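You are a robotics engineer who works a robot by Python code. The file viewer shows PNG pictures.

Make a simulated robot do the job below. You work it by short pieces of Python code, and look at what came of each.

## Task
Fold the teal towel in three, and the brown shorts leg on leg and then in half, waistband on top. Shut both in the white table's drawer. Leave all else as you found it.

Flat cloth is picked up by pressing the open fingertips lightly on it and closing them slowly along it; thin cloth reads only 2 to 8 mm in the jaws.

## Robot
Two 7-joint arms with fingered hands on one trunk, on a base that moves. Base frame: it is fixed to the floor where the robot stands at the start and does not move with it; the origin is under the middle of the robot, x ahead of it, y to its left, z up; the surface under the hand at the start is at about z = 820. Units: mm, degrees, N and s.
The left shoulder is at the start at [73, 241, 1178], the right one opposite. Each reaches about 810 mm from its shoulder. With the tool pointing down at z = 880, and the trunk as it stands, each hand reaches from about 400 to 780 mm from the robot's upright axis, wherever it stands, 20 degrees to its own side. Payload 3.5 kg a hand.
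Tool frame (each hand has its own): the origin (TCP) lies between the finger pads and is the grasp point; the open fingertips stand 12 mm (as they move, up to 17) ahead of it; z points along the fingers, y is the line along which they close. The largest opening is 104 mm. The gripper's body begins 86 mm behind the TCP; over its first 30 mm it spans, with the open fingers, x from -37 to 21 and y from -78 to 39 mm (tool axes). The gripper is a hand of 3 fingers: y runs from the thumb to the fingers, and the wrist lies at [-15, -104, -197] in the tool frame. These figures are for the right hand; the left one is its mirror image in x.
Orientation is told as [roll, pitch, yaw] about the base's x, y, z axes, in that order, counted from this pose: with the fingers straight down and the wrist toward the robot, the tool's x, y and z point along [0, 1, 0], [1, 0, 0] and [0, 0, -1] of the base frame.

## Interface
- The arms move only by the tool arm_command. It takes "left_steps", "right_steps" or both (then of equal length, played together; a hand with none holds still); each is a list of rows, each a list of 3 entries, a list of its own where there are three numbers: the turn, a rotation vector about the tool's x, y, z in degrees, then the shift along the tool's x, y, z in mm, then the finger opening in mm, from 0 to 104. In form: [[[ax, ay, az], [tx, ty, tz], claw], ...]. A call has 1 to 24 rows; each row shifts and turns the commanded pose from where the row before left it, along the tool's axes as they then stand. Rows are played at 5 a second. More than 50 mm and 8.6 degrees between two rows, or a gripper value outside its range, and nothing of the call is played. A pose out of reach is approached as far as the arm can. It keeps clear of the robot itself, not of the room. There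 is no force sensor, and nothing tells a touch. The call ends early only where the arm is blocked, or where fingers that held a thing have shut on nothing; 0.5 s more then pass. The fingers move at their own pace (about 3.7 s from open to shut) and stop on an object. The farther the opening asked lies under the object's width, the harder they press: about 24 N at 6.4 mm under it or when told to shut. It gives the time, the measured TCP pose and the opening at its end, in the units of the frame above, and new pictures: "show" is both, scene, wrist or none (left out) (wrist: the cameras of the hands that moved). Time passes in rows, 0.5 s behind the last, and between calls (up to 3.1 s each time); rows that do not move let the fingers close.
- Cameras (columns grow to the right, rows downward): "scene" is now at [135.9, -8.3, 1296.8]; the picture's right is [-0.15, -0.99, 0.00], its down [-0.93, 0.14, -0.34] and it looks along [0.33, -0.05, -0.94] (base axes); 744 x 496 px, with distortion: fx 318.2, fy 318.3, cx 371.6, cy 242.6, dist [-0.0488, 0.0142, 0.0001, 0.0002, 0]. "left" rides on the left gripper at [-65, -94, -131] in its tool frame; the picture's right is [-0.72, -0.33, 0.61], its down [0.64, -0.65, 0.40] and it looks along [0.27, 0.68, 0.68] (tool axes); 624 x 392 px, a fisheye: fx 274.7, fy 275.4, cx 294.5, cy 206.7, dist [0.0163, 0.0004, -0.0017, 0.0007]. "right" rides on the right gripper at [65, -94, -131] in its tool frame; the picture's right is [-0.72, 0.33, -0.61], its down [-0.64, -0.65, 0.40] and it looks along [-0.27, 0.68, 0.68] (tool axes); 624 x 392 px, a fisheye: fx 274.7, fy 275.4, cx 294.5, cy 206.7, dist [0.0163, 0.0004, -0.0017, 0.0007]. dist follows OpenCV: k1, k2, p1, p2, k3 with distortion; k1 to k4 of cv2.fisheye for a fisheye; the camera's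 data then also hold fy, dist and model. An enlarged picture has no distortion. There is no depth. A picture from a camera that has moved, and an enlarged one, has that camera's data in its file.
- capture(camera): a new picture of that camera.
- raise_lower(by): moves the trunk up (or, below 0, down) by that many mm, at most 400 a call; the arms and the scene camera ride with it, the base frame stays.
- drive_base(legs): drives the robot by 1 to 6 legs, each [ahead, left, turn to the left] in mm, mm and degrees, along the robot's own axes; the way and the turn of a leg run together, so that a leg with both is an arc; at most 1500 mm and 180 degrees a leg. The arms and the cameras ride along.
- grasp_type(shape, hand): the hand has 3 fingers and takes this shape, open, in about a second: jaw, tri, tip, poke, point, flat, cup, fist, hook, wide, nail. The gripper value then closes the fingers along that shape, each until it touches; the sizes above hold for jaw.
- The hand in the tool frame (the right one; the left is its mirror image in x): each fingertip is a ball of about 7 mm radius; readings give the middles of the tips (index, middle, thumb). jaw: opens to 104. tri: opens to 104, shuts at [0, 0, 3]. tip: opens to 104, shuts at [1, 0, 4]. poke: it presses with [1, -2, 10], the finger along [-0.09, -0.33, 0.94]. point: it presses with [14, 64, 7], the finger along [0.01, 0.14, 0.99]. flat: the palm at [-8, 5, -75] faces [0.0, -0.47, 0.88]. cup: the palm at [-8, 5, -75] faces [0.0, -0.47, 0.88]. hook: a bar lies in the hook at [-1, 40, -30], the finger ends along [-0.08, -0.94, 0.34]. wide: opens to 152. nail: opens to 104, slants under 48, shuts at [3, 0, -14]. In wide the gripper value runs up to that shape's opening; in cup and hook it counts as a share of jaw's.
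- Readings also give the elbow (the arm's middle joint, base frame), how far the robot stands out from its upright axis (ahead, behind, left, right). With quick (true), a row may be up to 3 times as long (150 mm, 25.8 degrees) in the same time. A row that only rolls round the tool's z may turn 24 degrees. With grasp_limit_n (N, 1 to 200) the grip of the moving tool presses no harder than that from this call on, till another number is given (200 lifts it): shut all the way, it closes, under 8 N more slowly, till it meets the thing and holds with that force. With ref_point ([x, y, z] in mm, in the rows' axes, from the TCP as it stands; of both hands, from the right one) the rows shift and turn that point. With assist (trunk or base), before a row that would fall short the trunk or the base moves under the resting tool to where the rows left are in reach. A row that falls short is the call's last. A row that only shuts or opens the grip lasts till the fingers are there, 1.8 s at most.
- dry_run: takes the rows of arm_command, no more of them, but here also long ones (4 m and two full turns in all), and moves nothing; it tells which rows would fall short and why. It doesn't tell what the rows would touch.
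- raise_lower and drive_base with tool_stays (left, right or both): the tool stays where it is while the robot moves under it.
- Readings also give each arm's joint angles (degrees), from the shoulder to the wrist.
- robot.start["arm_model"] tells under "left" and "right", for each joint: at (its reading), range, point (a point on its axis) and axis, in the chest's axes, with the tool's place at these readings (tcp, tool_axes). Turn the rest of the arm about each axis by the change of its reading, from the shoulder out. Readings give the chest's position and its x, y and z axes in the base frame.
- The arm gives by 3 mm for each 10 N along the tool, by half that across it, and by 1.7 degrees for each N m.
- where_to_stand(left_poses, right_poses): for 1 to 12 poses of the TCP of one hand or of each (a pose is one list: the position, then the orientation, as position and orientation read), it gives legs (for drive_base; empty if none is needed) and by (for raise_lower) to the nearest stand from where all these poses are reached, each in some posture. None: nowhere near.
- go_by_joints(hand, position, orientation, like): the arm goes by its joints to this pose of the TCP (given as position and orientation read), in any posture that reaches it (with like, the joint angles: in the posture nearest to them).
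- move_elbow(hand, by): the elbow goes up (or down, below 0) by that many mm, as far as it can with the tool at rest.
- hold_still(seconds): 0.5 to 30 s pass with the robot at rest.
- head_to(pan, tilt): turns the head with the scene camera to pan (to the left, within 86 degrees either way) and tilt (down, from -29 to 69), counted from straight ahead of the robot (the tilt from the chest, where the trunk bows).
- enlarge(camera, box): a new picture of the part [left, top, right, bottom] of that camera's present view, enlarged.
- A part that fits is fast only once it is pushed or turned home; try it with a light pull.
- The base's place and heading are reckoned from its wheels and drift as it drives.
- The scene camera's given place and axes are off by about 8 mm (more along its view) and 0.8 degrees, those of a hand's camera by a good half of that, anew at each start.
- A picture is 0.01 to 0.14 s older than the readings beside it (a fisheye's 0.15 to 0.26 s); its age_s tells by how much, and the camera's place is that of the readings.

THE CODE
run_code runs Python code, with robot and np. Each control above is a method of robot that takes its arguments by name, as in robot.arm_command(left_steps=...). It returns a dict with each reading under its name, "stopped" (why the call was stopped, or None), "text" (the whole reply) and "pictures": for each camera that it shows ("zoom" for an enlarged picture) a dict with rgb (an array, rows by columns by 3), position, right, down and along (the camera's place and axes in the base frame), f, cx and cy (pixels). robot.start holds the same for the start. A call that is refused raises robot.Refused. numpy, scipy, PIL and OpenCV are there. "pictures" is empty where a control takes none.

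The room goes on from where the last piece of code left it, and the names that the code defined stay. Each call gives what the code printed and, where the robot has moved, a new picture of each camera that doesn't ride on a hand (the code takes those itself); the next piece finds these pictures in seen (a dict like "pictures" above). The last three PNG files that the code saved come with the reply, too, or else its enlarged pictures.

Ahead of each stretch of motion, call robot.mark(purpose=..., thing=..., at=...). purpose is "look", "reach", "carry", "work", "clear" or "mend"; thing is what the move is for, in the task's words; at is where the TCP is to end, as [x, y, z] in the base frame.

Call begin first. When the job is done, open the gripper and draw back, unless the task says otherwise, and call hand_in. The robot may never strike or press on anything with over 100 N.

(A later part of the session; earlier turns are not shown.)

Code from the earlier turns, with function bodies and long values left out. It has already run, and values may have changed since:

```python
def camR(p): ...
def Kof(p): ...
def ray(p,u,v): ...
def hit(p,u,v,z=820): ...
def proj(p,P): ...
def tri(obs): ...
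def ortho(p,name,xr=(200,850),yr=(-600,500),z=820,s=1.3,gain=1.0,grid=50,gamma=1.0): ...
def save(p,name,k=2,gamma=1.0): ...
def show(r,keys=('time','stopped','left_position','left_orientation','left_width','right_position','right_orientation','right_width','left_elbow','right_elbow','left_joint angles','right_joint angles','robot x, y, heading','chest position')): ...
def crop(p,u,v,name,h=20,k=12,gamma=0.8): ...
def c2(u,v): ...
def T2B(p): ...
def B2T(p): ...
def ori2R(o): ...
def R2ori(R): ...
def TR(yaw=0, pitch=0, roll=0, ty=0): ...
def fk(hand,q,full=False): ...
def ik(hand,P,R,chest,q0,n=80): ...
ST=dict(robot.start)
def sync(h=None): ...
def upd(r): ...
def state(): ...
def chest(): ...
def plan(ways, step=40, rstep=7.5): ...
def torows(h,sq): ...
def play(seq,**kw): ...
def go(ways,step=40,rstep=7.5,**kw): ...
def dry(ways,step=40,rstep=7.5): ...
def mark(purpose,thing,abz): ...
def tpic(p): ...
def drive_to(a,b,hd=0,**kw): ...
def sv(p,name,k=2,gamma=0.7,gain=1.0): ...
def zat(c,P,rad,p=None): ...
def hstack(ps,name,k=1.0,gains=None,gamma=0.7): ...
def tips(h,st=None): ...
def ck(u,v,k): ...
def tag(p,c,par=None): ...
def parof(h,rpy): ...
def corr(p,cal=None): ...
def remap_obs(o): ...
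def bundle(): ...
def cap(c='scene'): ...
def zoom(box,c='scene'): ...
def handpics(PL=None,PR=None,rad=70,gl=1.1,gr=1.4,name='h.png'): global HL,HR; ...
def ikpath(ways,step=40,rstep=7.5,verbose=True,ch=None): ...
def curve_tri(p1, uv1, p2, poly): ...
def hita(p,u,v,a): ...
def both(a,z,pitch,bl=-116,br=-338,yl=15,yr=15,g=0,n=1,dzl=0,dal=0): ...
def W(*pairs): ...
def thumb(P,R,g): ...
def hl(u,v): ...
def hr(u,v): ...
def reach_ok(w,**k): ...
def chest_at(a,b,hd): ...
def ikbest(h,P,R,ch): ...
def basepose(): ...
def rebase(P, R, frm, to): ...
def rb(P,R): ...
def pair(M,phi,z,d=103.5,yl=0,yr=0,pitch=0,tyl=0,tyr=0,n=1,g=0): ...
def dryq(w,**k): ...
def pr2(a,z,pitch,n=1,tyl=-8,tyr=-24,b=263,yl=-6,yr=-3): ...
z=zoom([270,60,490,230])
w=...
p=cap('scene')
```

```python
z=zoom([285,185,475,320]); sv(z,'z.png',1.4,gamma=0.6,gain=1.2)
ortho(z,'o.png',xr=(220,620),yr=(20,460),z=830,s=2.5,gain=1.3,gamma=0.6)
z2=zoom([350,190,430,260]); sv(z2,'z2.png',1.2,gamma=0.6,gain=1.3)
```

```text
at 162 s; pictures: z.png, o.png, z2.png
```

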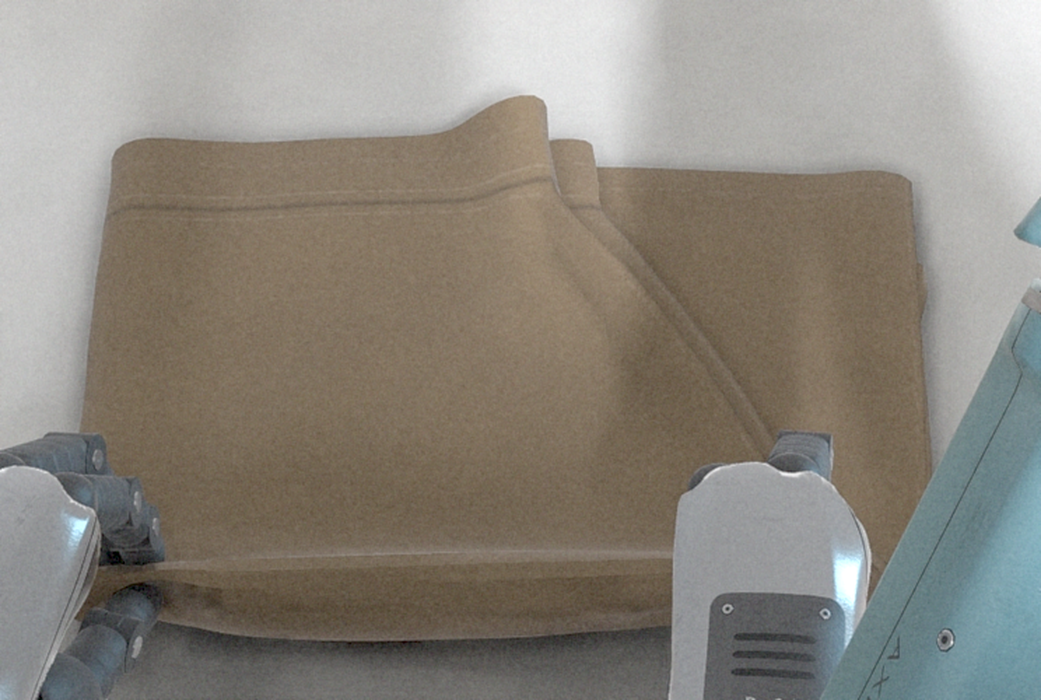

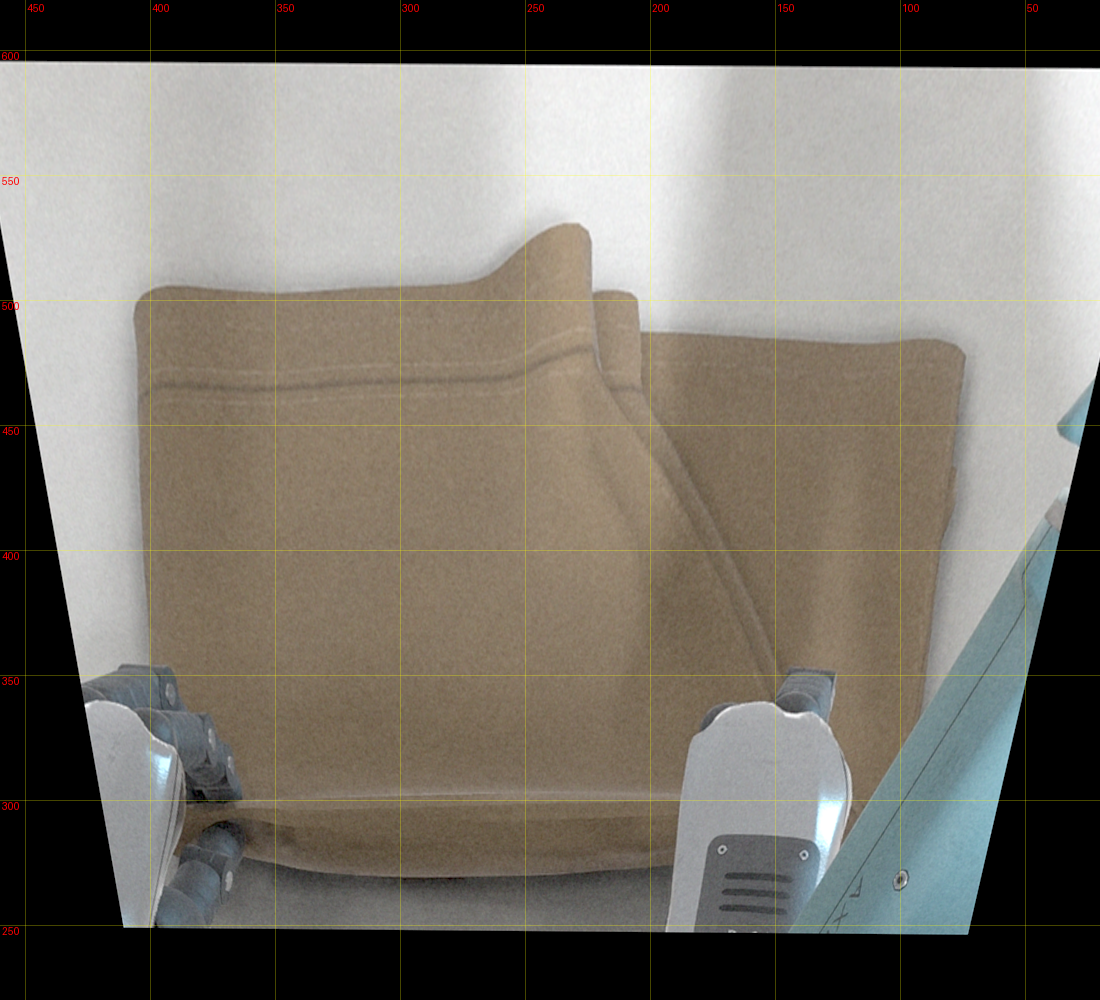

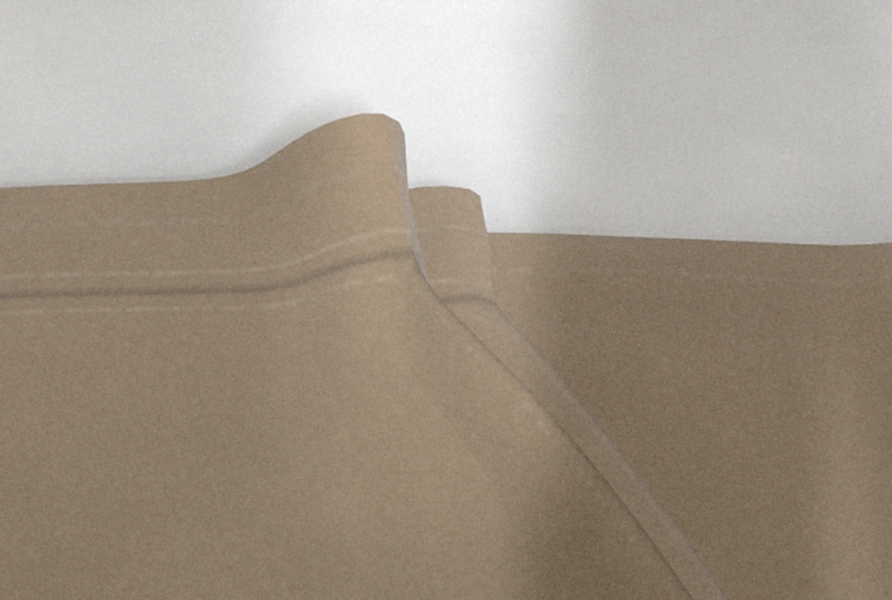

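```python
for base in [(-440,264,0),(-440,300,0),(-420,320,0)]:
    ch=chest_at(*base); print('base',base)
    tests=[('left',[280,366.5,851],TR(-6,-35,0,-8)),('right',[280,159.5,851],TR(-3,-35,0,-12)),('right',[275,159.5,835],TR(0,-2)),
       ('right',[190,80,735],TR(0,-25)),('right',[20,80,735],TR(0,-25)),('right',[-150,80,735],TR(0,-25)),('right',[-150,80,735],TR(0,-10)),
       ('left',[260,366.5,1080],TR(-6,-20,0,-8)),('right',[260,159.5,1080],TR(-3,-20,0,-12)),
       ('left',[200,366.5,920],TR(-6,-10,0,-8)),('right',[200,159.5,920],TR(-3,-10,0,-12)),
       ('left',[-20,366.5,715],TR(-6,0,0,0)),('right',[-20,159.5,715],TR(-3,0,0,0))]
    for h,P,R in tests:
        q,e,el=ikbest(h,P,R,ch); print(' ',h,P,np.round(q),round(e,1),np.round(el))
HR=zat('right',[190,93,737],90); sv(HR,'hr.png',1.2,gamma=0.9)
```

```text
base (-440, 264, 0)
  left [280, 366.5, 851] [ 77.  23. -99.  67. -16. -34. 113.] 0.3 [-100.  599. 1067.]
  right [280, 159.5, 851] [  85.    7. -116.   60.    6.  -63.  106.] 0.3 [ -76.   14. 1093.]
  right [275, 159.5, 835] [  88.    6. -106.   41.   64.  -42.   54.] 0.0 [ -70.   17. 1116.]
  right [190, 80, 735] [  72.   30. -112.   77.  -12.  -49.  117.] 0.1 [-124. -104. 1047.]
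  right [20, 80, 735] [  69.   40. -124.  112.  -23.  -78.  123.] 0.0 [-160. -154. 1044.]
  right [-150, 80, 735] [  57.   38. -139.  127.  -39. -107.  126.] 0.0 [-194. -146.  995.]
  right [-150, 80, 735] [  65.   43. -135.  134.  -21.  -95.  122.] 0.2 [-181. -166. 1030.]
  left [260, 366.5, 1080] [ 111.   29. -101.   82.   56.  -46.   67.] 0.2 [ -94.  626. 1233.]
  right [260, 159.5, 1080] [ 114.   14. -105.   75.   49.  -71.   72.] 0.2 [ -76.  -25. 1251.]
  left [200, 366.5, 920] [  99.   31. -106.   90.   44.  -46.   80.] 0.0 [ -94.  637. 1169.]
  right [200, 159.5, 920] [ 102.   17. -110.   84.   44.  -71.   83.] 0.3 [ -69.  -37. 1184.]
  left [-20, 366.5, 715] [  76.   29. -121.  111.   12.  -68.  109.] 0.0 [-117.  630. 1060.]
  right [-20, 159.5, 715] [  76.   27. -120.  110.   15.  -75.  115.] 0.0 [-114.  -90. 1055.]
base (-440, 300, 0)
  left [280, 366.5, 851] [  78.   18. -101.   65.  -14.  -36.  113.] 0.2 [ -92.  607. 1068.]
  right [280, 159.5, 851] [  85.   13. -116.   65.    4.  -63.  107.] 0.3 [ -77.   18. 1096.]
  right [275, 159.5, 835] [  89.   12. -108.   46.   65.  -41.   53.] 0.3 [ -71.   23. 1121.]
  right [190, 80, 735] [  72.   35. -111.   78.  -15.  -45.  118.] 0.1 [-136.  -90. 1049.]
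  right [20, 80, 735] [  69.   47. -124.  112.  -27.  -73.  123.] 0.1 [-180. -145. 1054.]
  right [-150, 80, 735] [  57.   46. -140.  127.  -45. -101.  126.] 0.0 [-215. -146. 1014.]
  right [-150, 80, 735] [  65.   52. -136.  135.  -27.  -88.  121.] 0.0 [-209. -166. 1049.]
  left [260, 366.5, 1080] [ 110.   24. -100.   79.   54.  -49.   69.] 0.1 [ -84.  636. 1232.]
  right [260, 159.5, 1080] [ 115.   20. -106.   79.   49.  -69.   72.] 0.2 [ -83.  -19. 1252.]
  left [200, 366.5, 920] [  98.   26. -105.   88.   43.  -49.   82.] 0.2 [ -83.  647. 1166.]
  right [200, 159.5, 920] [ 102.   22. -111.   88.   43.  -70.   83.] 0.2 [ -77.  -31. 1186.]
  left [-20, 366.5, 715] [  76.   23. -120.  108.   15.  -71.  110.] 0.0 [-105.  633. 1054.]
  right [-20, 159.5, 715] [  76.   33. -121.  113.   12.  -72.  114.] 0.0 [-127.  -86. 1062.]
base (-420, 320, 0)
  left [280, 366.5, 851] [  79.   18. -104.   70.  -13.  -42.  114.] 0.1 [ -70.  625. 1070.]
  right [280, 159.5, 851] [  86.   18. -116.   74.    2.  -66.  108.] 0.2 [ -62.    9. 1101.]
  right [275, 159.5, 835] [  91.   19. -109.   58.   59.  -42.   61.] 0.0 [ -56.    5. 1131.]
  right [190, 80, 735] [  71.   39. -111.   83.  -18.  -47.  119.] 0.0 [-129.  -92. 1054.]
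  right [20, 80, 735] [  68.   51. -125.  115.  -31.  -73.  124.] 0.2 [-176. -141. 1058.]
  right [-150, 80, 735] [  55.   50. -142.  128.  -50. -100.  127.] 0.1 [-213. -142. 1019.]
  right [-150, 80, 735] [  63.   57. -139.  136.  -32.  -86.  122.] 0.1 [-210. -162. 1055.]
  left [260, 366.5, 1080] [111.  23. -99.  84.  51. -52.  75.] 0.1 [ -63.  652. 1234.]
  right [260, 159.5, 1080] [ 116.   26. -106.   87.   48.  -71.   74.] 0.2 [ -73.  -27. 1256.]
  left [200, 366.5, 920] [  98.   24. -105.   92.   41.  -53.   86.] 0.2 [ -60.  660. 1166.]
  right [200, 159.5, 920] [ 103.   27. -112.   95.   41.  -71.   85.] 0.1 [ -66.  -36. 1190.]
  left [-20, 366.5, 715] [  75.   19. -121.  109.   15.  -75.  112.] 0.0 [ -83.  635. 1046.]
  right [-20, 159.5, 715] [  75.   38. -123.  117.    9.  -73.  115.] 0.1 [-120.  -86. 1063.]
at 162 s; pictures: hr.png
```

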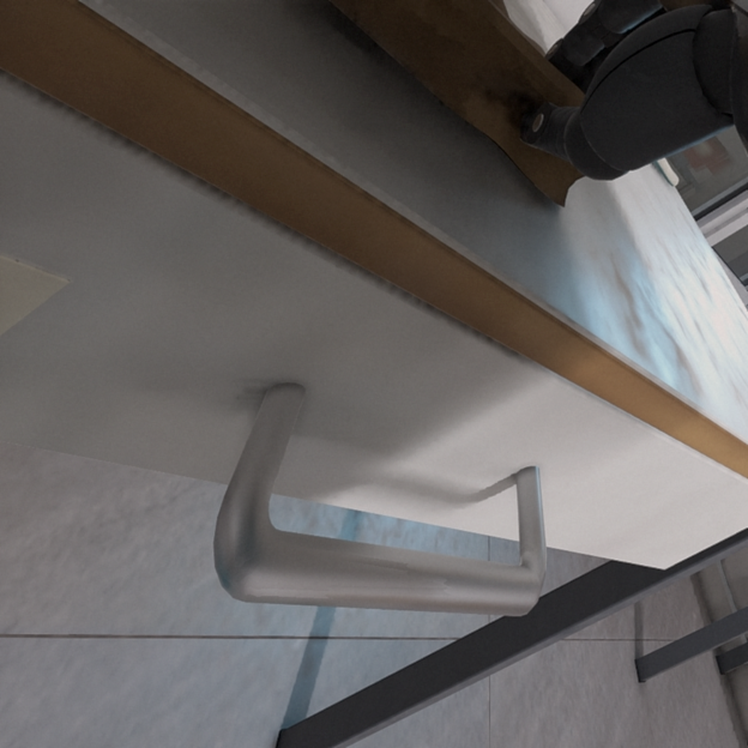

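```python
HR1=HR
print({k:v for k,v in ST.items() if 'stand' in k or 'out' in k})
mark('reach','drawer',[280,263,851])
r=drive_to(-440,264,0,tool_stays='both'); print(r['text'][:500]); state()
p=cap('scene'); sv(p,'s.png',2)
```

```text
{'stands out': [460.0, 240.0, 490.0, 300.0], "left joints allow a turn about the tool's z of": [110.0, -100.0], "right joints allow a turn about the tool's z of": [10.0, -120.0], 'right hand out of reach, approached as far as the arm can': 'row 3 (row 3: joint 4 at its end (1 is at the shoulder); short by 23.0 mm and 2.0 degrees)'}
time: 168.1
left_position: [399.4, 241.4, 851.3]
left_orientation: [-8.0, -34.8, -26.9]
left_width: 7.1
left_shape: jaw
left_fingertips: [[-1.1, 9.2, 2.8], [11.6, 9.1, 3.8], [-1.7, -6.8, 1.2]]
left_joint angles: [83.9, 21.4, -112.3, 66.4, -15.7, -34.8, 125.4]
left_elbow: [132.0, 581.0, 1093.0]
right_position: [325.4, 48.0, 851.2]
right_orientation: [-12.3, -34.8, -23.6]
right_width: 6.8
right_shape: jaw
right_fingertips: [[8.7, 8.6, 3.1], [-11.8, 11.4, 3.8], [-0.3, -9.4, 2.1]]
right_joint angles
t 168.1 stopped None
left abz [286.4 368.5 851.3] rpy [ -8.  -34.8  -5.9] w 7.1 | cmd [280.  366.5 851. ] 0.0 | q [83.9, 21.4, -112.3, 66.4, -15.7, -34.8, 125.4] elb [ -85.   589.7 1093. ]
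right abz [286.6 161.4 851.2] rpy [-12.3 -34.8  -2.6] w 6.8 | cmd [280.  159.5 851. ] 0.0 | q [96.2, -3.9, -145.4, 58.3, 26.4, -57.8, 123.4] elb [ -63.8   60.1 1141. ]
base [-433.5  265.1] 0.10000000000000142 chest [-382.2  263.1 1180.3] [0.9239, -0.3524, -0.1491] trunk [-274.0, 480.0]
at 168 s; pictures: scene, s.png
```

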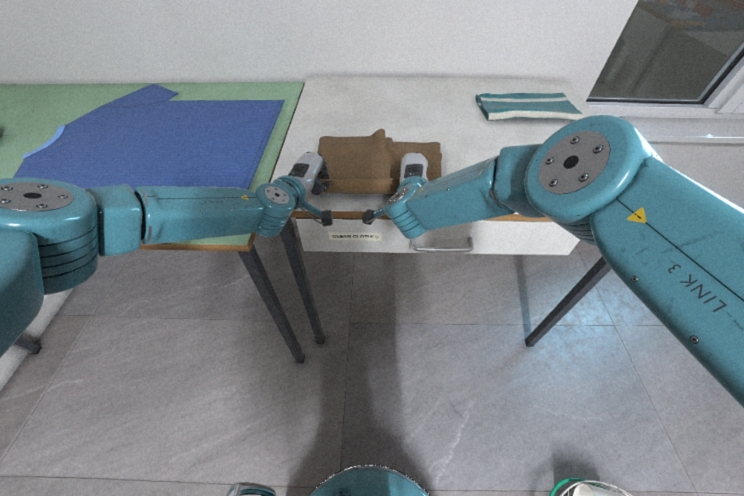

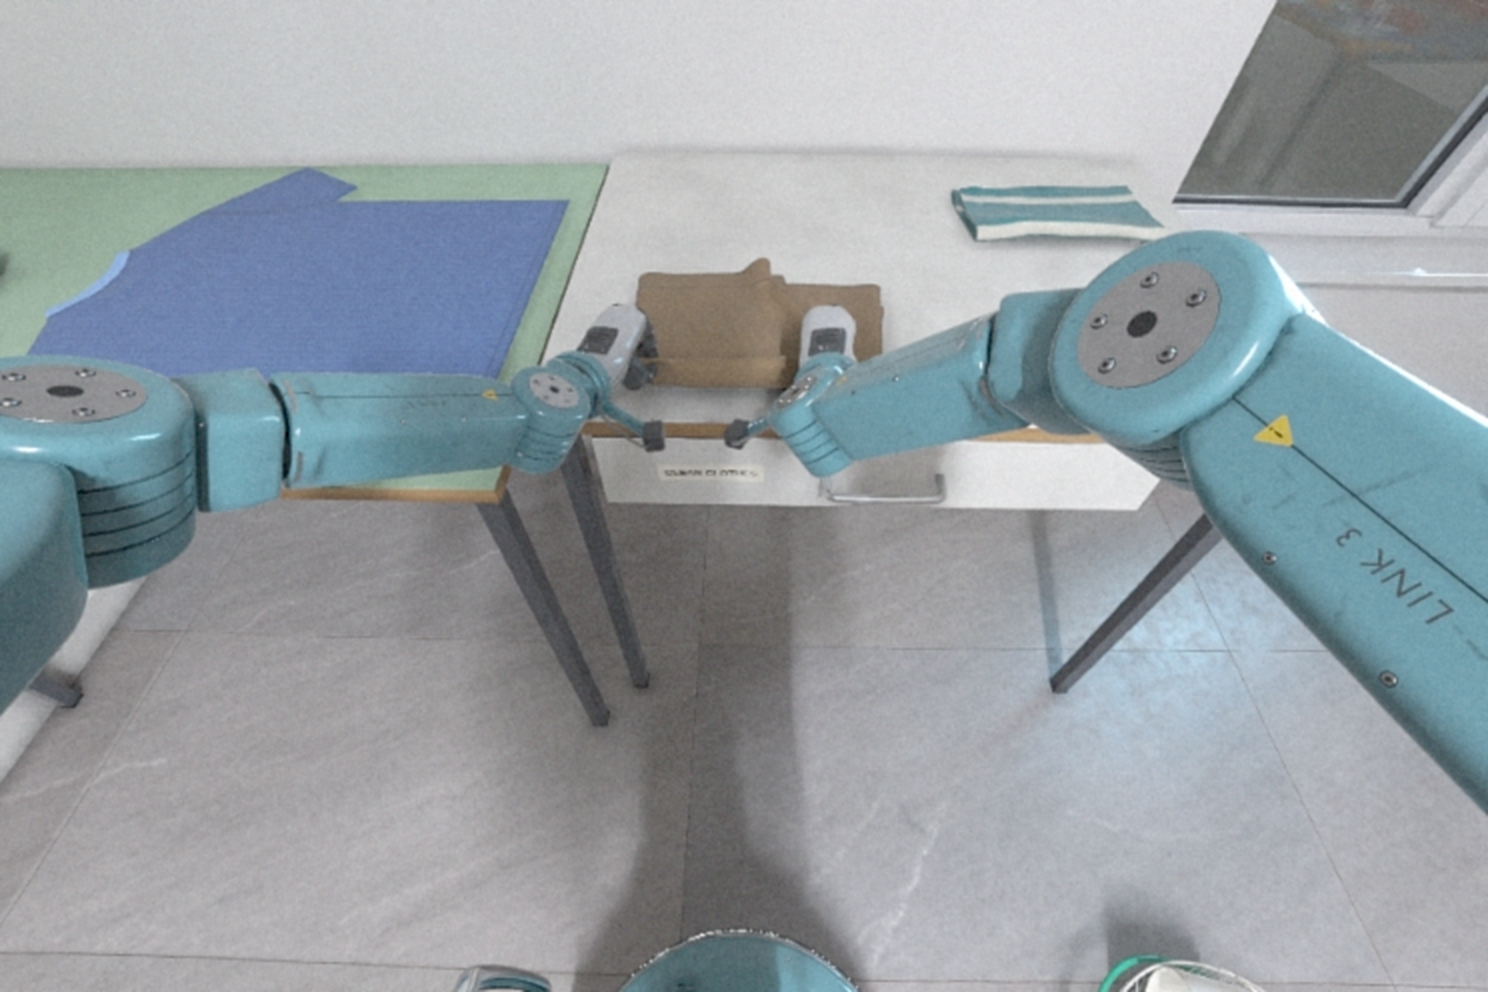

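```python
sync()
for zz in (0,150,300,450): print(zz,hit(p,*c2(1105,985),zz),hit(p,*c2(1180,958),zz),hit(p,*c2(1265,985),zz))
zg=zoom([520,420,680,496]); sv(zg,'z2.png',1.0)
zh=zoom([395,215,495,270]); sv(zh,'z.png',1.0,gamma=1.0)
HR=zat('right',[190,93,737],90); sv(HR,'hr.png',1.2,gamma=0.9)
print(HR1['position'],HR['position'])
```

```text
0 [-268.3 -345.3    0. ] [-233.2 -487.8    0. ] [-271.3 -616.3   -0. ]
150 [-269.6 -276.5  150. ] [-238.5 -402.8  150. ] [-272.3 -516.7  150. ]
300 [-271.  -207.6  300. ] [-243.9 -317.8  300. ] [-273.3 -417.1  300. ]
450 [-272.3 -138.7  450. ] [-249.2 -232.7  450. ] [-274.3 -317.5  450. ]
[142.3 251.6 891.2] [149.2 253.5 891.2]
at 168 s; pictures: z2.png, z.png, hr.png
```

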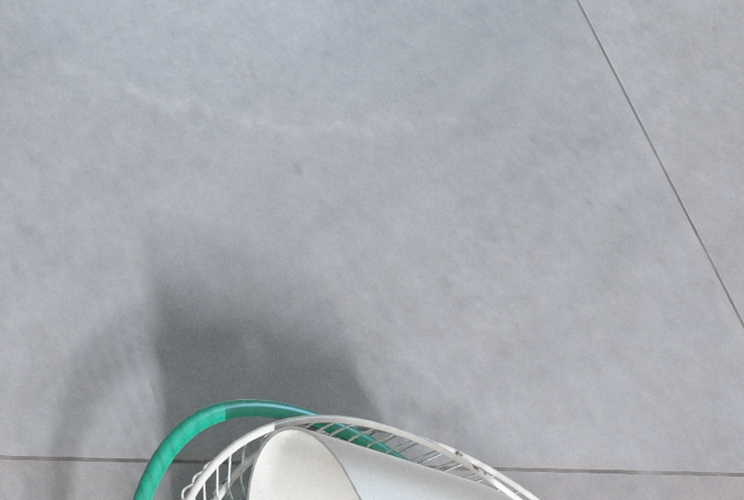

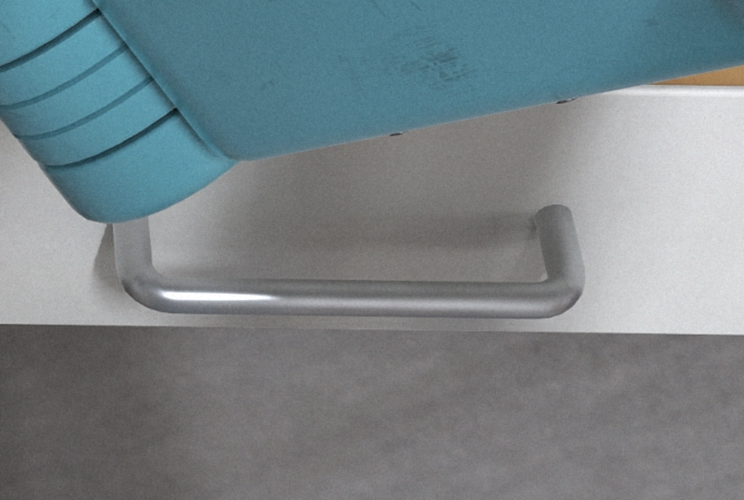

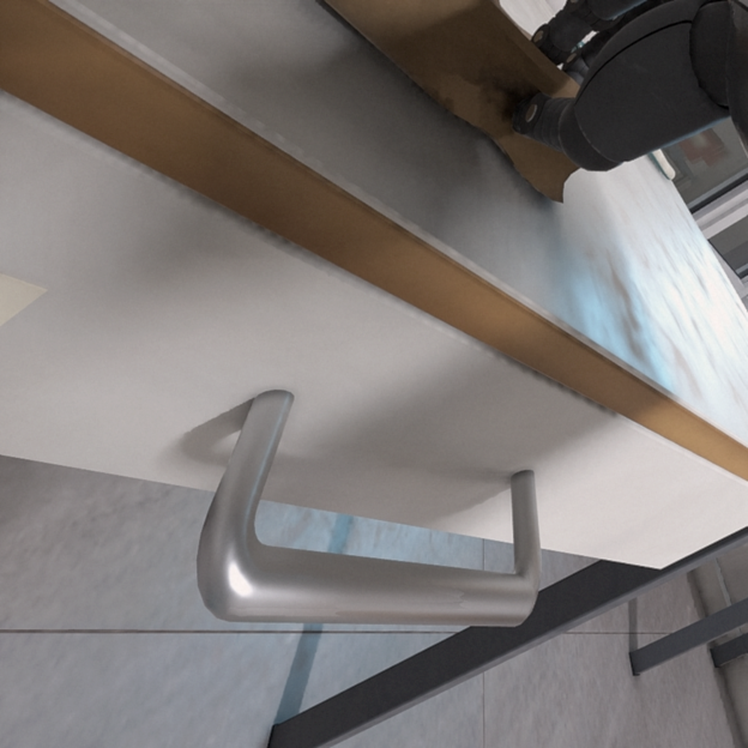

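```python
kh=1.0
# handle: bar corners from head camera and right hand camera
oL=[(zh,140,295),(HR,*ck(226,590,1.2))]; oR=[(zh,565,298),(HR,*ck(520,607,1.2))]
pL=[(zh,556,215),(HR,*ck(524,474,1.2))]
print(tri(oL),tri(oR),tri(pL))
p_front=p
mark('look','floor fan beside the way',B2T(ST['right_position']))
r=upd(robot.head_to(pan=-70,tilt=62))
pf=cap('scene'); sv(pf,'s.png',2)
```

```text
(array([188.4, 160.6, 733.9]), array([1., 1.])) (array([191.5,  23.1, 725.1]), array([1.9, 1.9])) (array([227.9,  18.5, 726.9]), array([0.2, 0.2]))
at 170 s; pictures: scene, s.png
```

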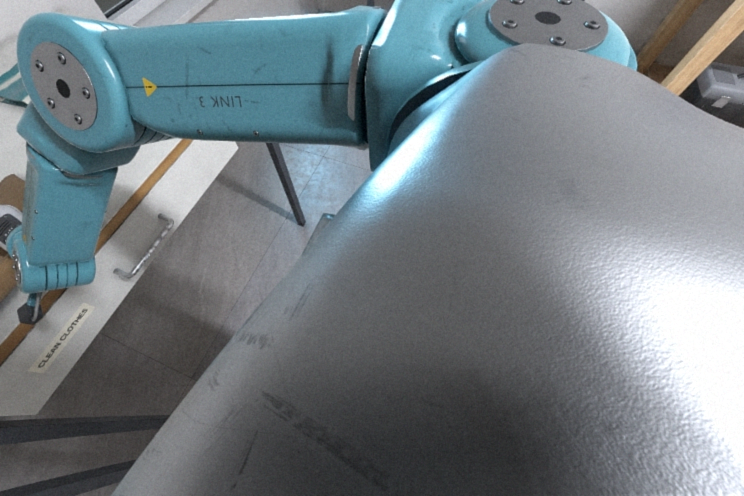

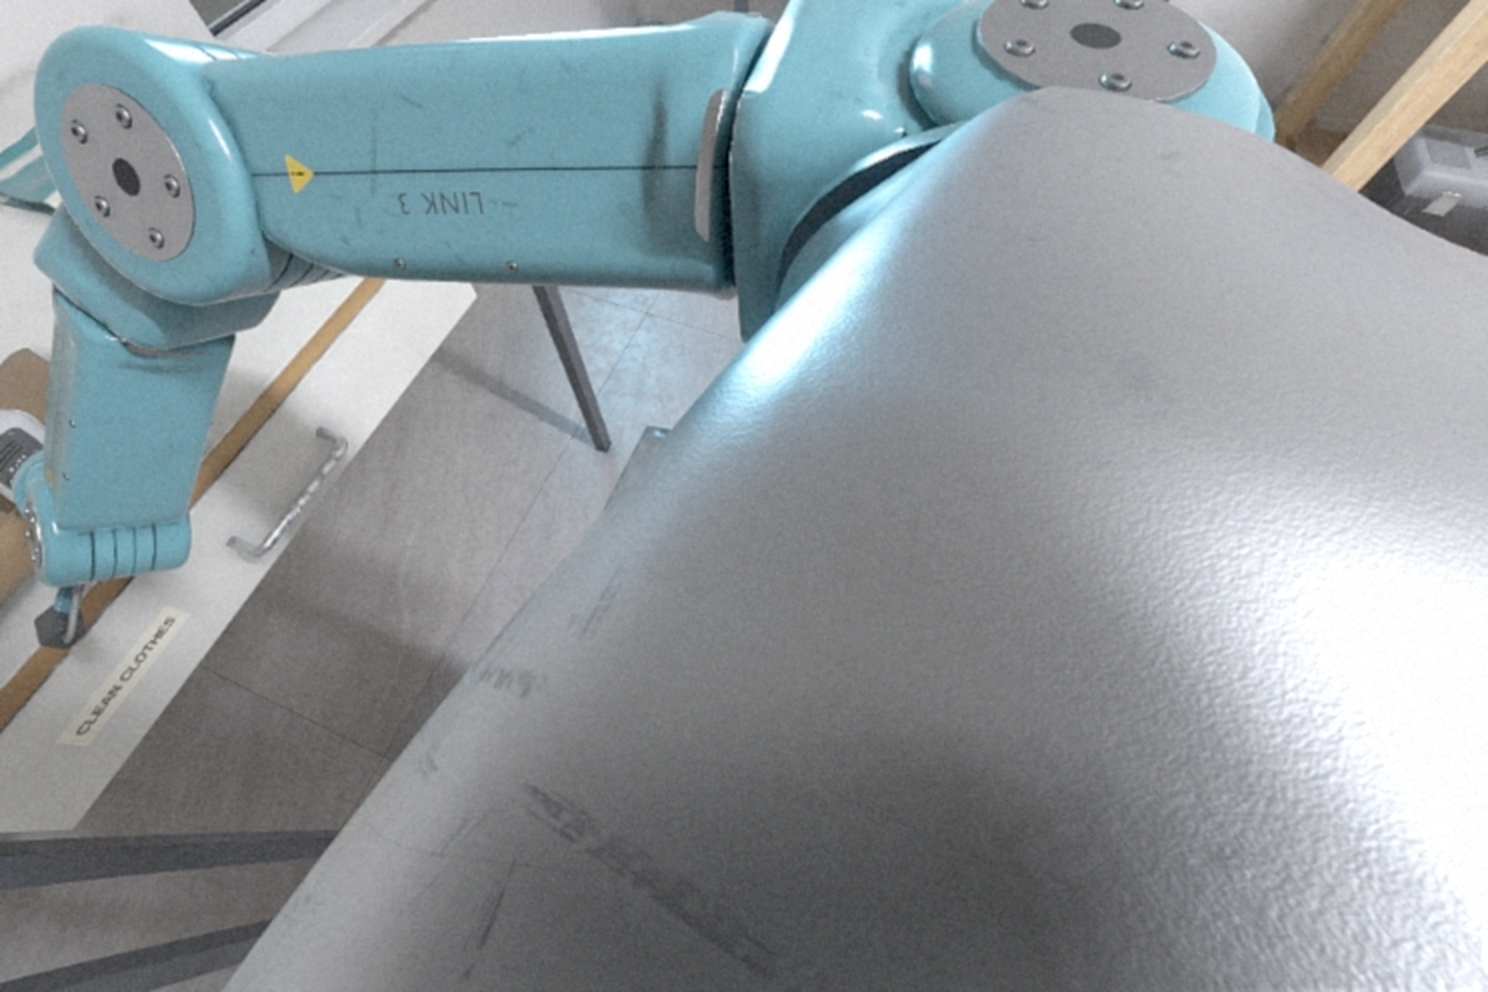

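```python
r=upd(robot.head_to(pan=-5,tilt=69))
pf=cap('scene'); sv(pf,'s.png',2); print(pf['position'])
```

```text
[-304.2  257.2 1301.1]
at 172 s; pictures: scene, s.png
```

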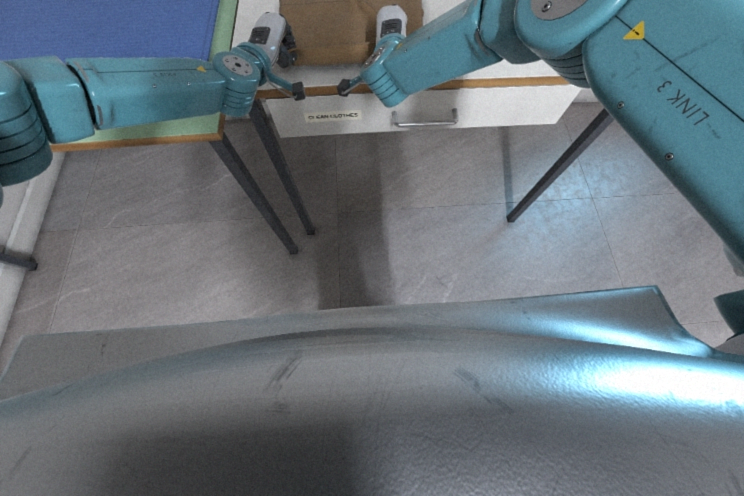

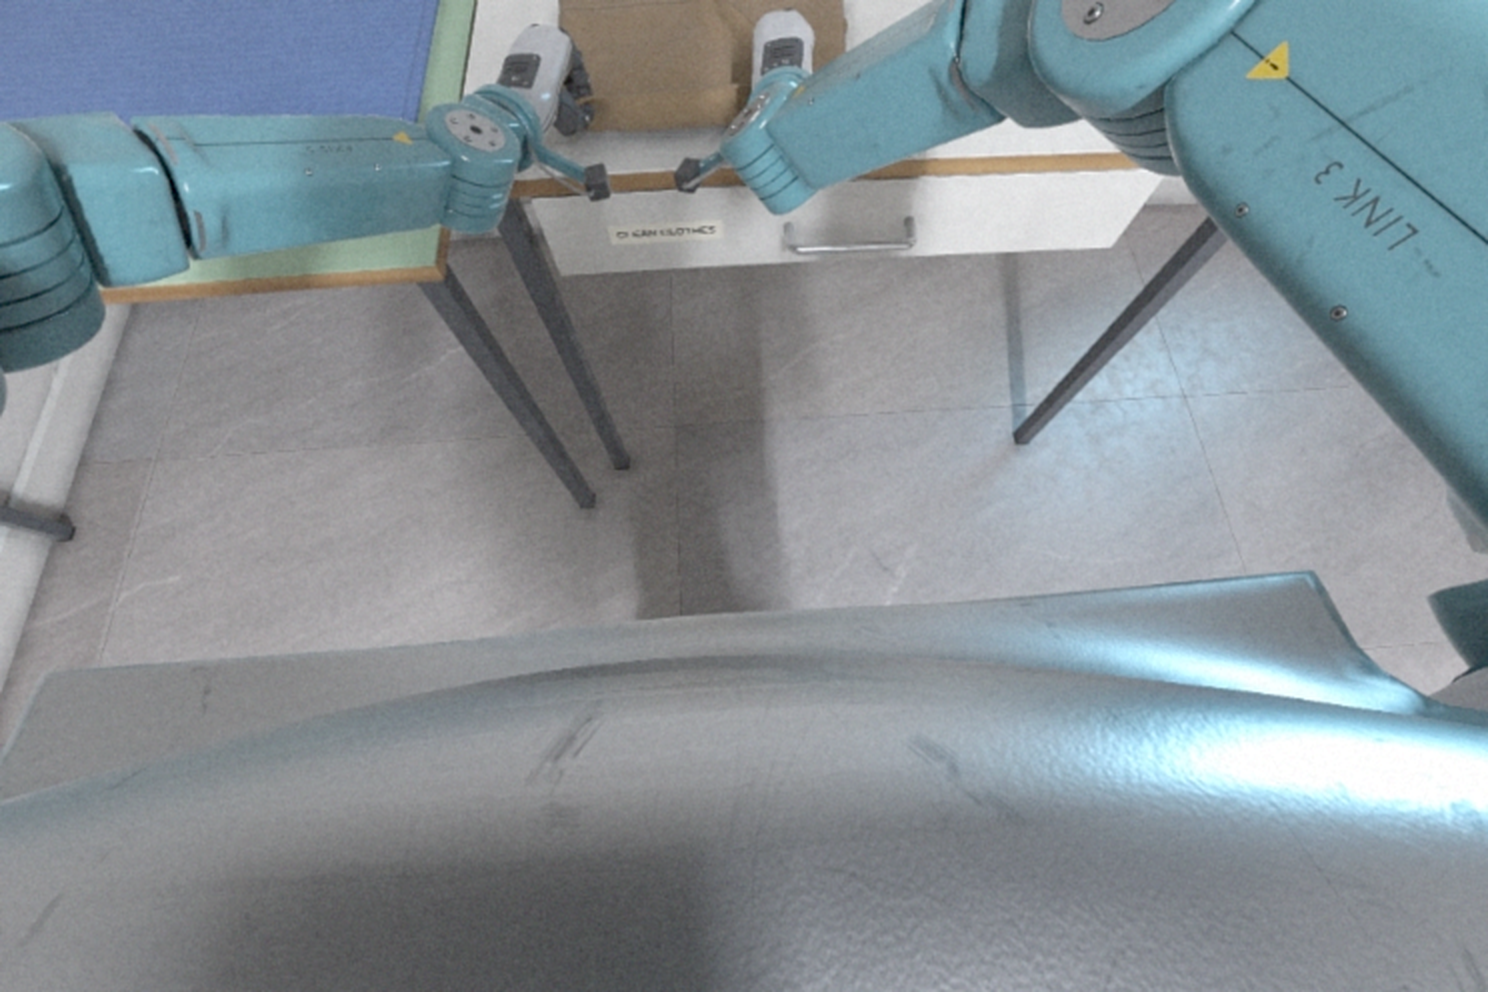

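```python
RL=TR(-6,-35,0,-8); RR=TR(-3,-35,0,-12)
w={'left':[([284,368,851],RL,30,5),([262,368,862],RL,34,3),([225,372,895],TR(-4,-28,0,-5),44,2),([170,385,945],TR(6,-12),56,3)],
   'right':[([284,161,851],RR,30,5),([262,161,862],RR,34,3),([225,158,895],TR(0,-28,0,-8),44,2),([185,145,945],TR(10,-12),56,3)]}
if reach_ok(w):
    mark('clear','brown shorts',[178,265,945])
    r=go(w)
    r=upd(robot.head_to(pan=0,tilt=50)); state()
p=cap('scene'); sv(p,'s.png',2)
z=zoom([300,110,460,220]); sv(z,'z.png',1.4,gamma=0.6,gain=1.2)
handpics([280,330,835],[280,150,835],rad=130)
```

```text
13 rows: every row is in reach
left fingertips at the last pose, as now bent (base frame): [[305.0, 295.0, 944.0], [308.0, 307.0, 944.0], [289.0, 298.0, 943.0]]
right fingertips at the last pose, as now bent (base frame): [[236.0, 76.0, 944.0], [234.0, 56.0, 944.0], [216.0, 70.0, 941.0]]
t 176.1 stopped None
left abz [168.9 384.3 944.9] rpy [ -0.1 -11.9   6.1] w 54.7 | cmd [170. 385. 945.] 56.0 | q [109.4, 27.3, -115.8, 101.7, 42.3, -66.1, 99.4] elb [ -87.  620. 1219.]
right abz [185.1 144.8 945.1] rpy [ -0.2 -12.   10.1] w 54.7 | cmd [185. 145. 945.] 56.0 | q [113.9, 29.7, -123.1, 98.7, 43.3, -45.4, 88.1] elb [ -93.4 -105.5 1236. ]
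base [-433.6  265. ] 0.10000000000000142 chest [-382.7  263.3 1181. ] [0.924, -0.3525, -0.1483] trunk [-274.0, 480.0]
at 176 s; pictures: scene, s.png, z.png, h.png
```

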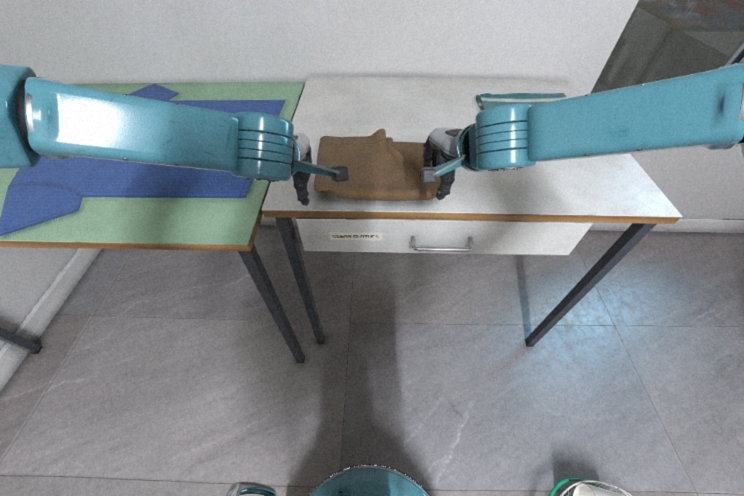

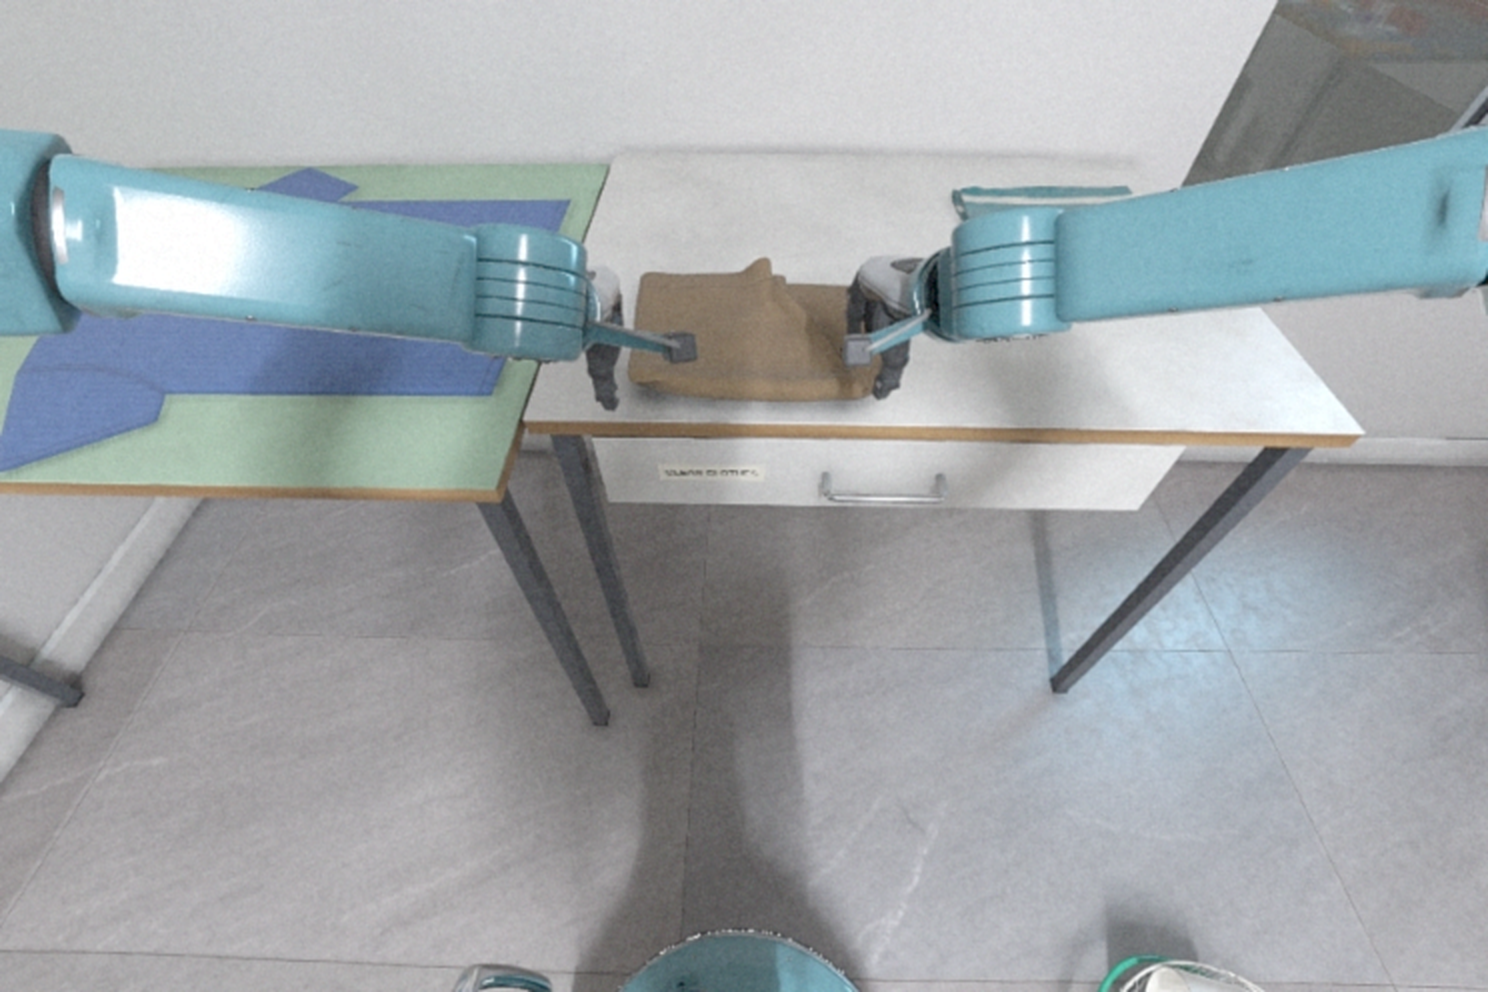

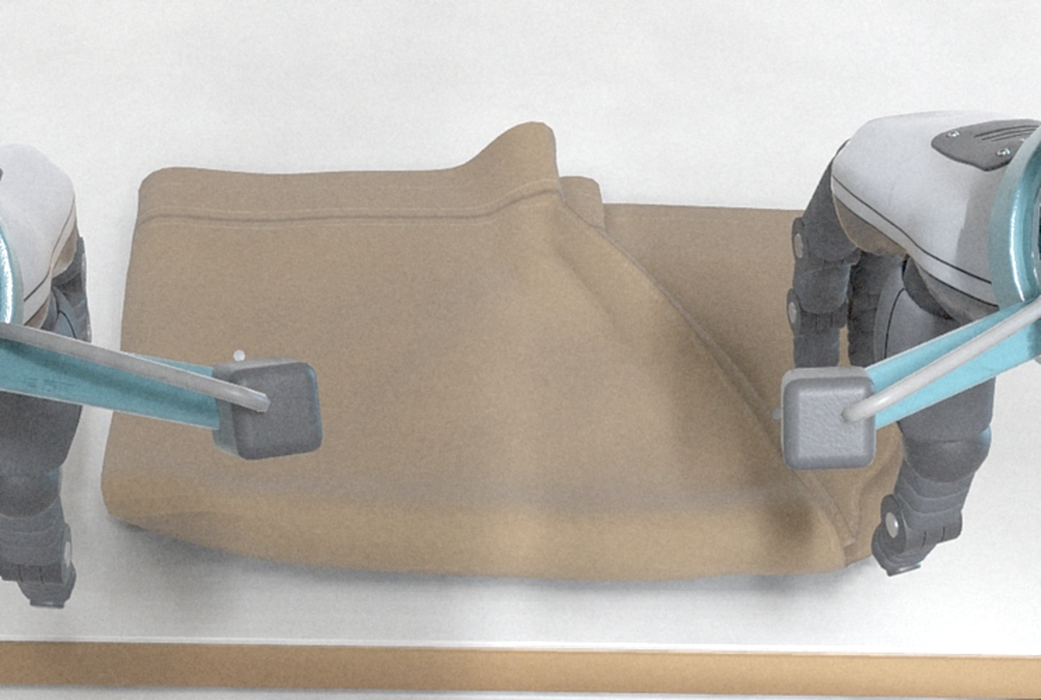

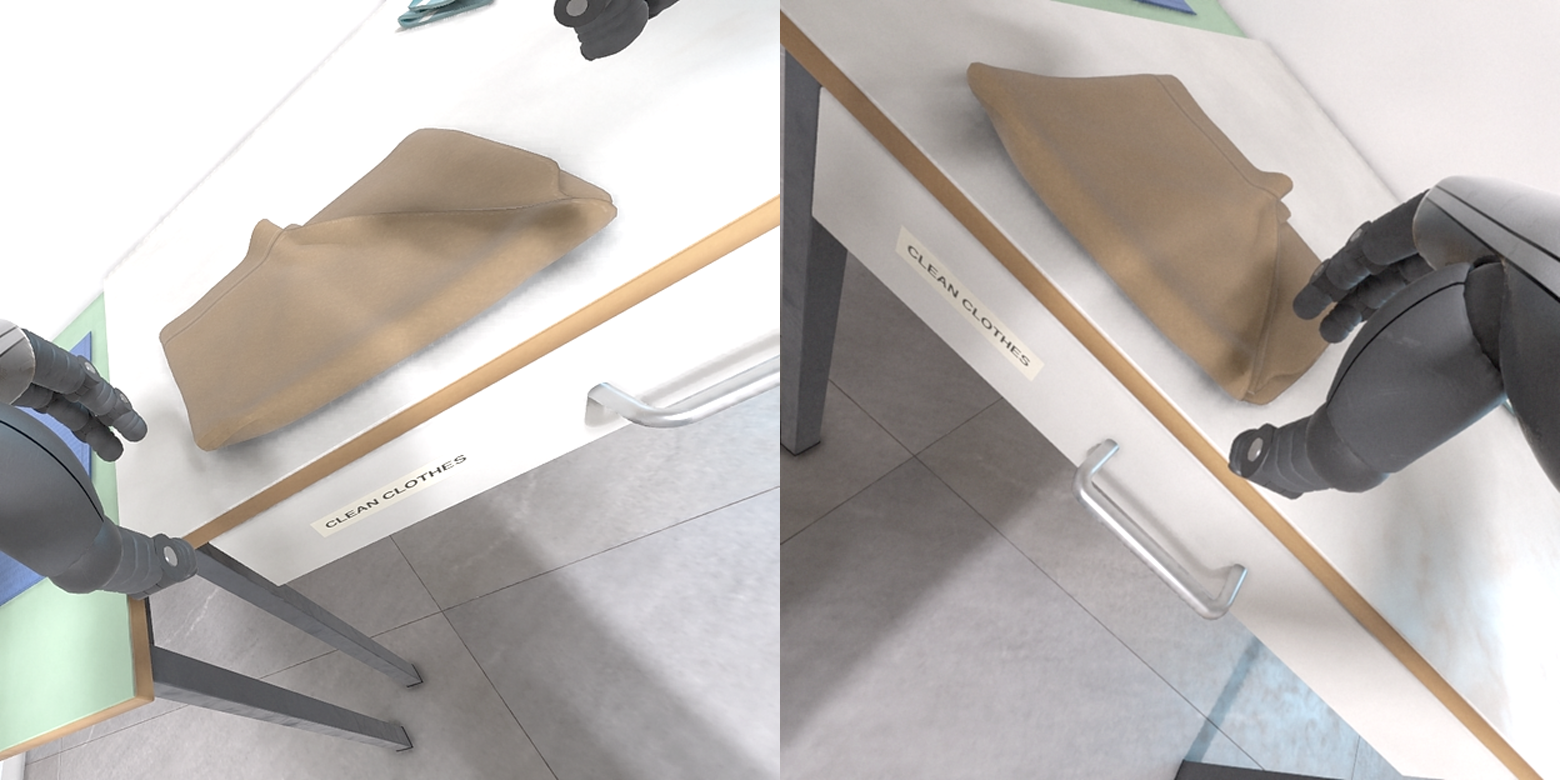

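```python
p_sh=p; HLs,HRs=HL,HR
mark('reach','teal towel',[150,0,945])
r=drive_to(-405,252,-24); state()
p=cap('scene'); sv(p,'s.png',2)
```

```text
t 177.8 stopped None
left abz [195.1 115.5 945.1] rpy [ -0.1 -12.  -17.9] w 54.7 | cmd [195.1 115.5 945.1] 56.0 | q [109.4, 27.3, -115.9, 101.7, 42.3, -66.1, 99.3] elb [  57.1  434.3 1219. ]
right abz [ 111.8 -110.2  945.2] rpy [ -0.2 -12.  -13.9] w 54.7 | cmd [ 111.8 -110.2  945.2] 56.0 | q [113.9, 29.7, -123.1, 98.7, 43.3, -45.4, 88.1] elb [-244.4 -225.6 1236. ]
base [-409.7  252.5] -24.0 chest [-358.6  229.2 1181. ] [0.7005, -0.6982, -0.1481] trunk [-275.0, 479.0]
at 178 s; pictures: scene, s.png
```

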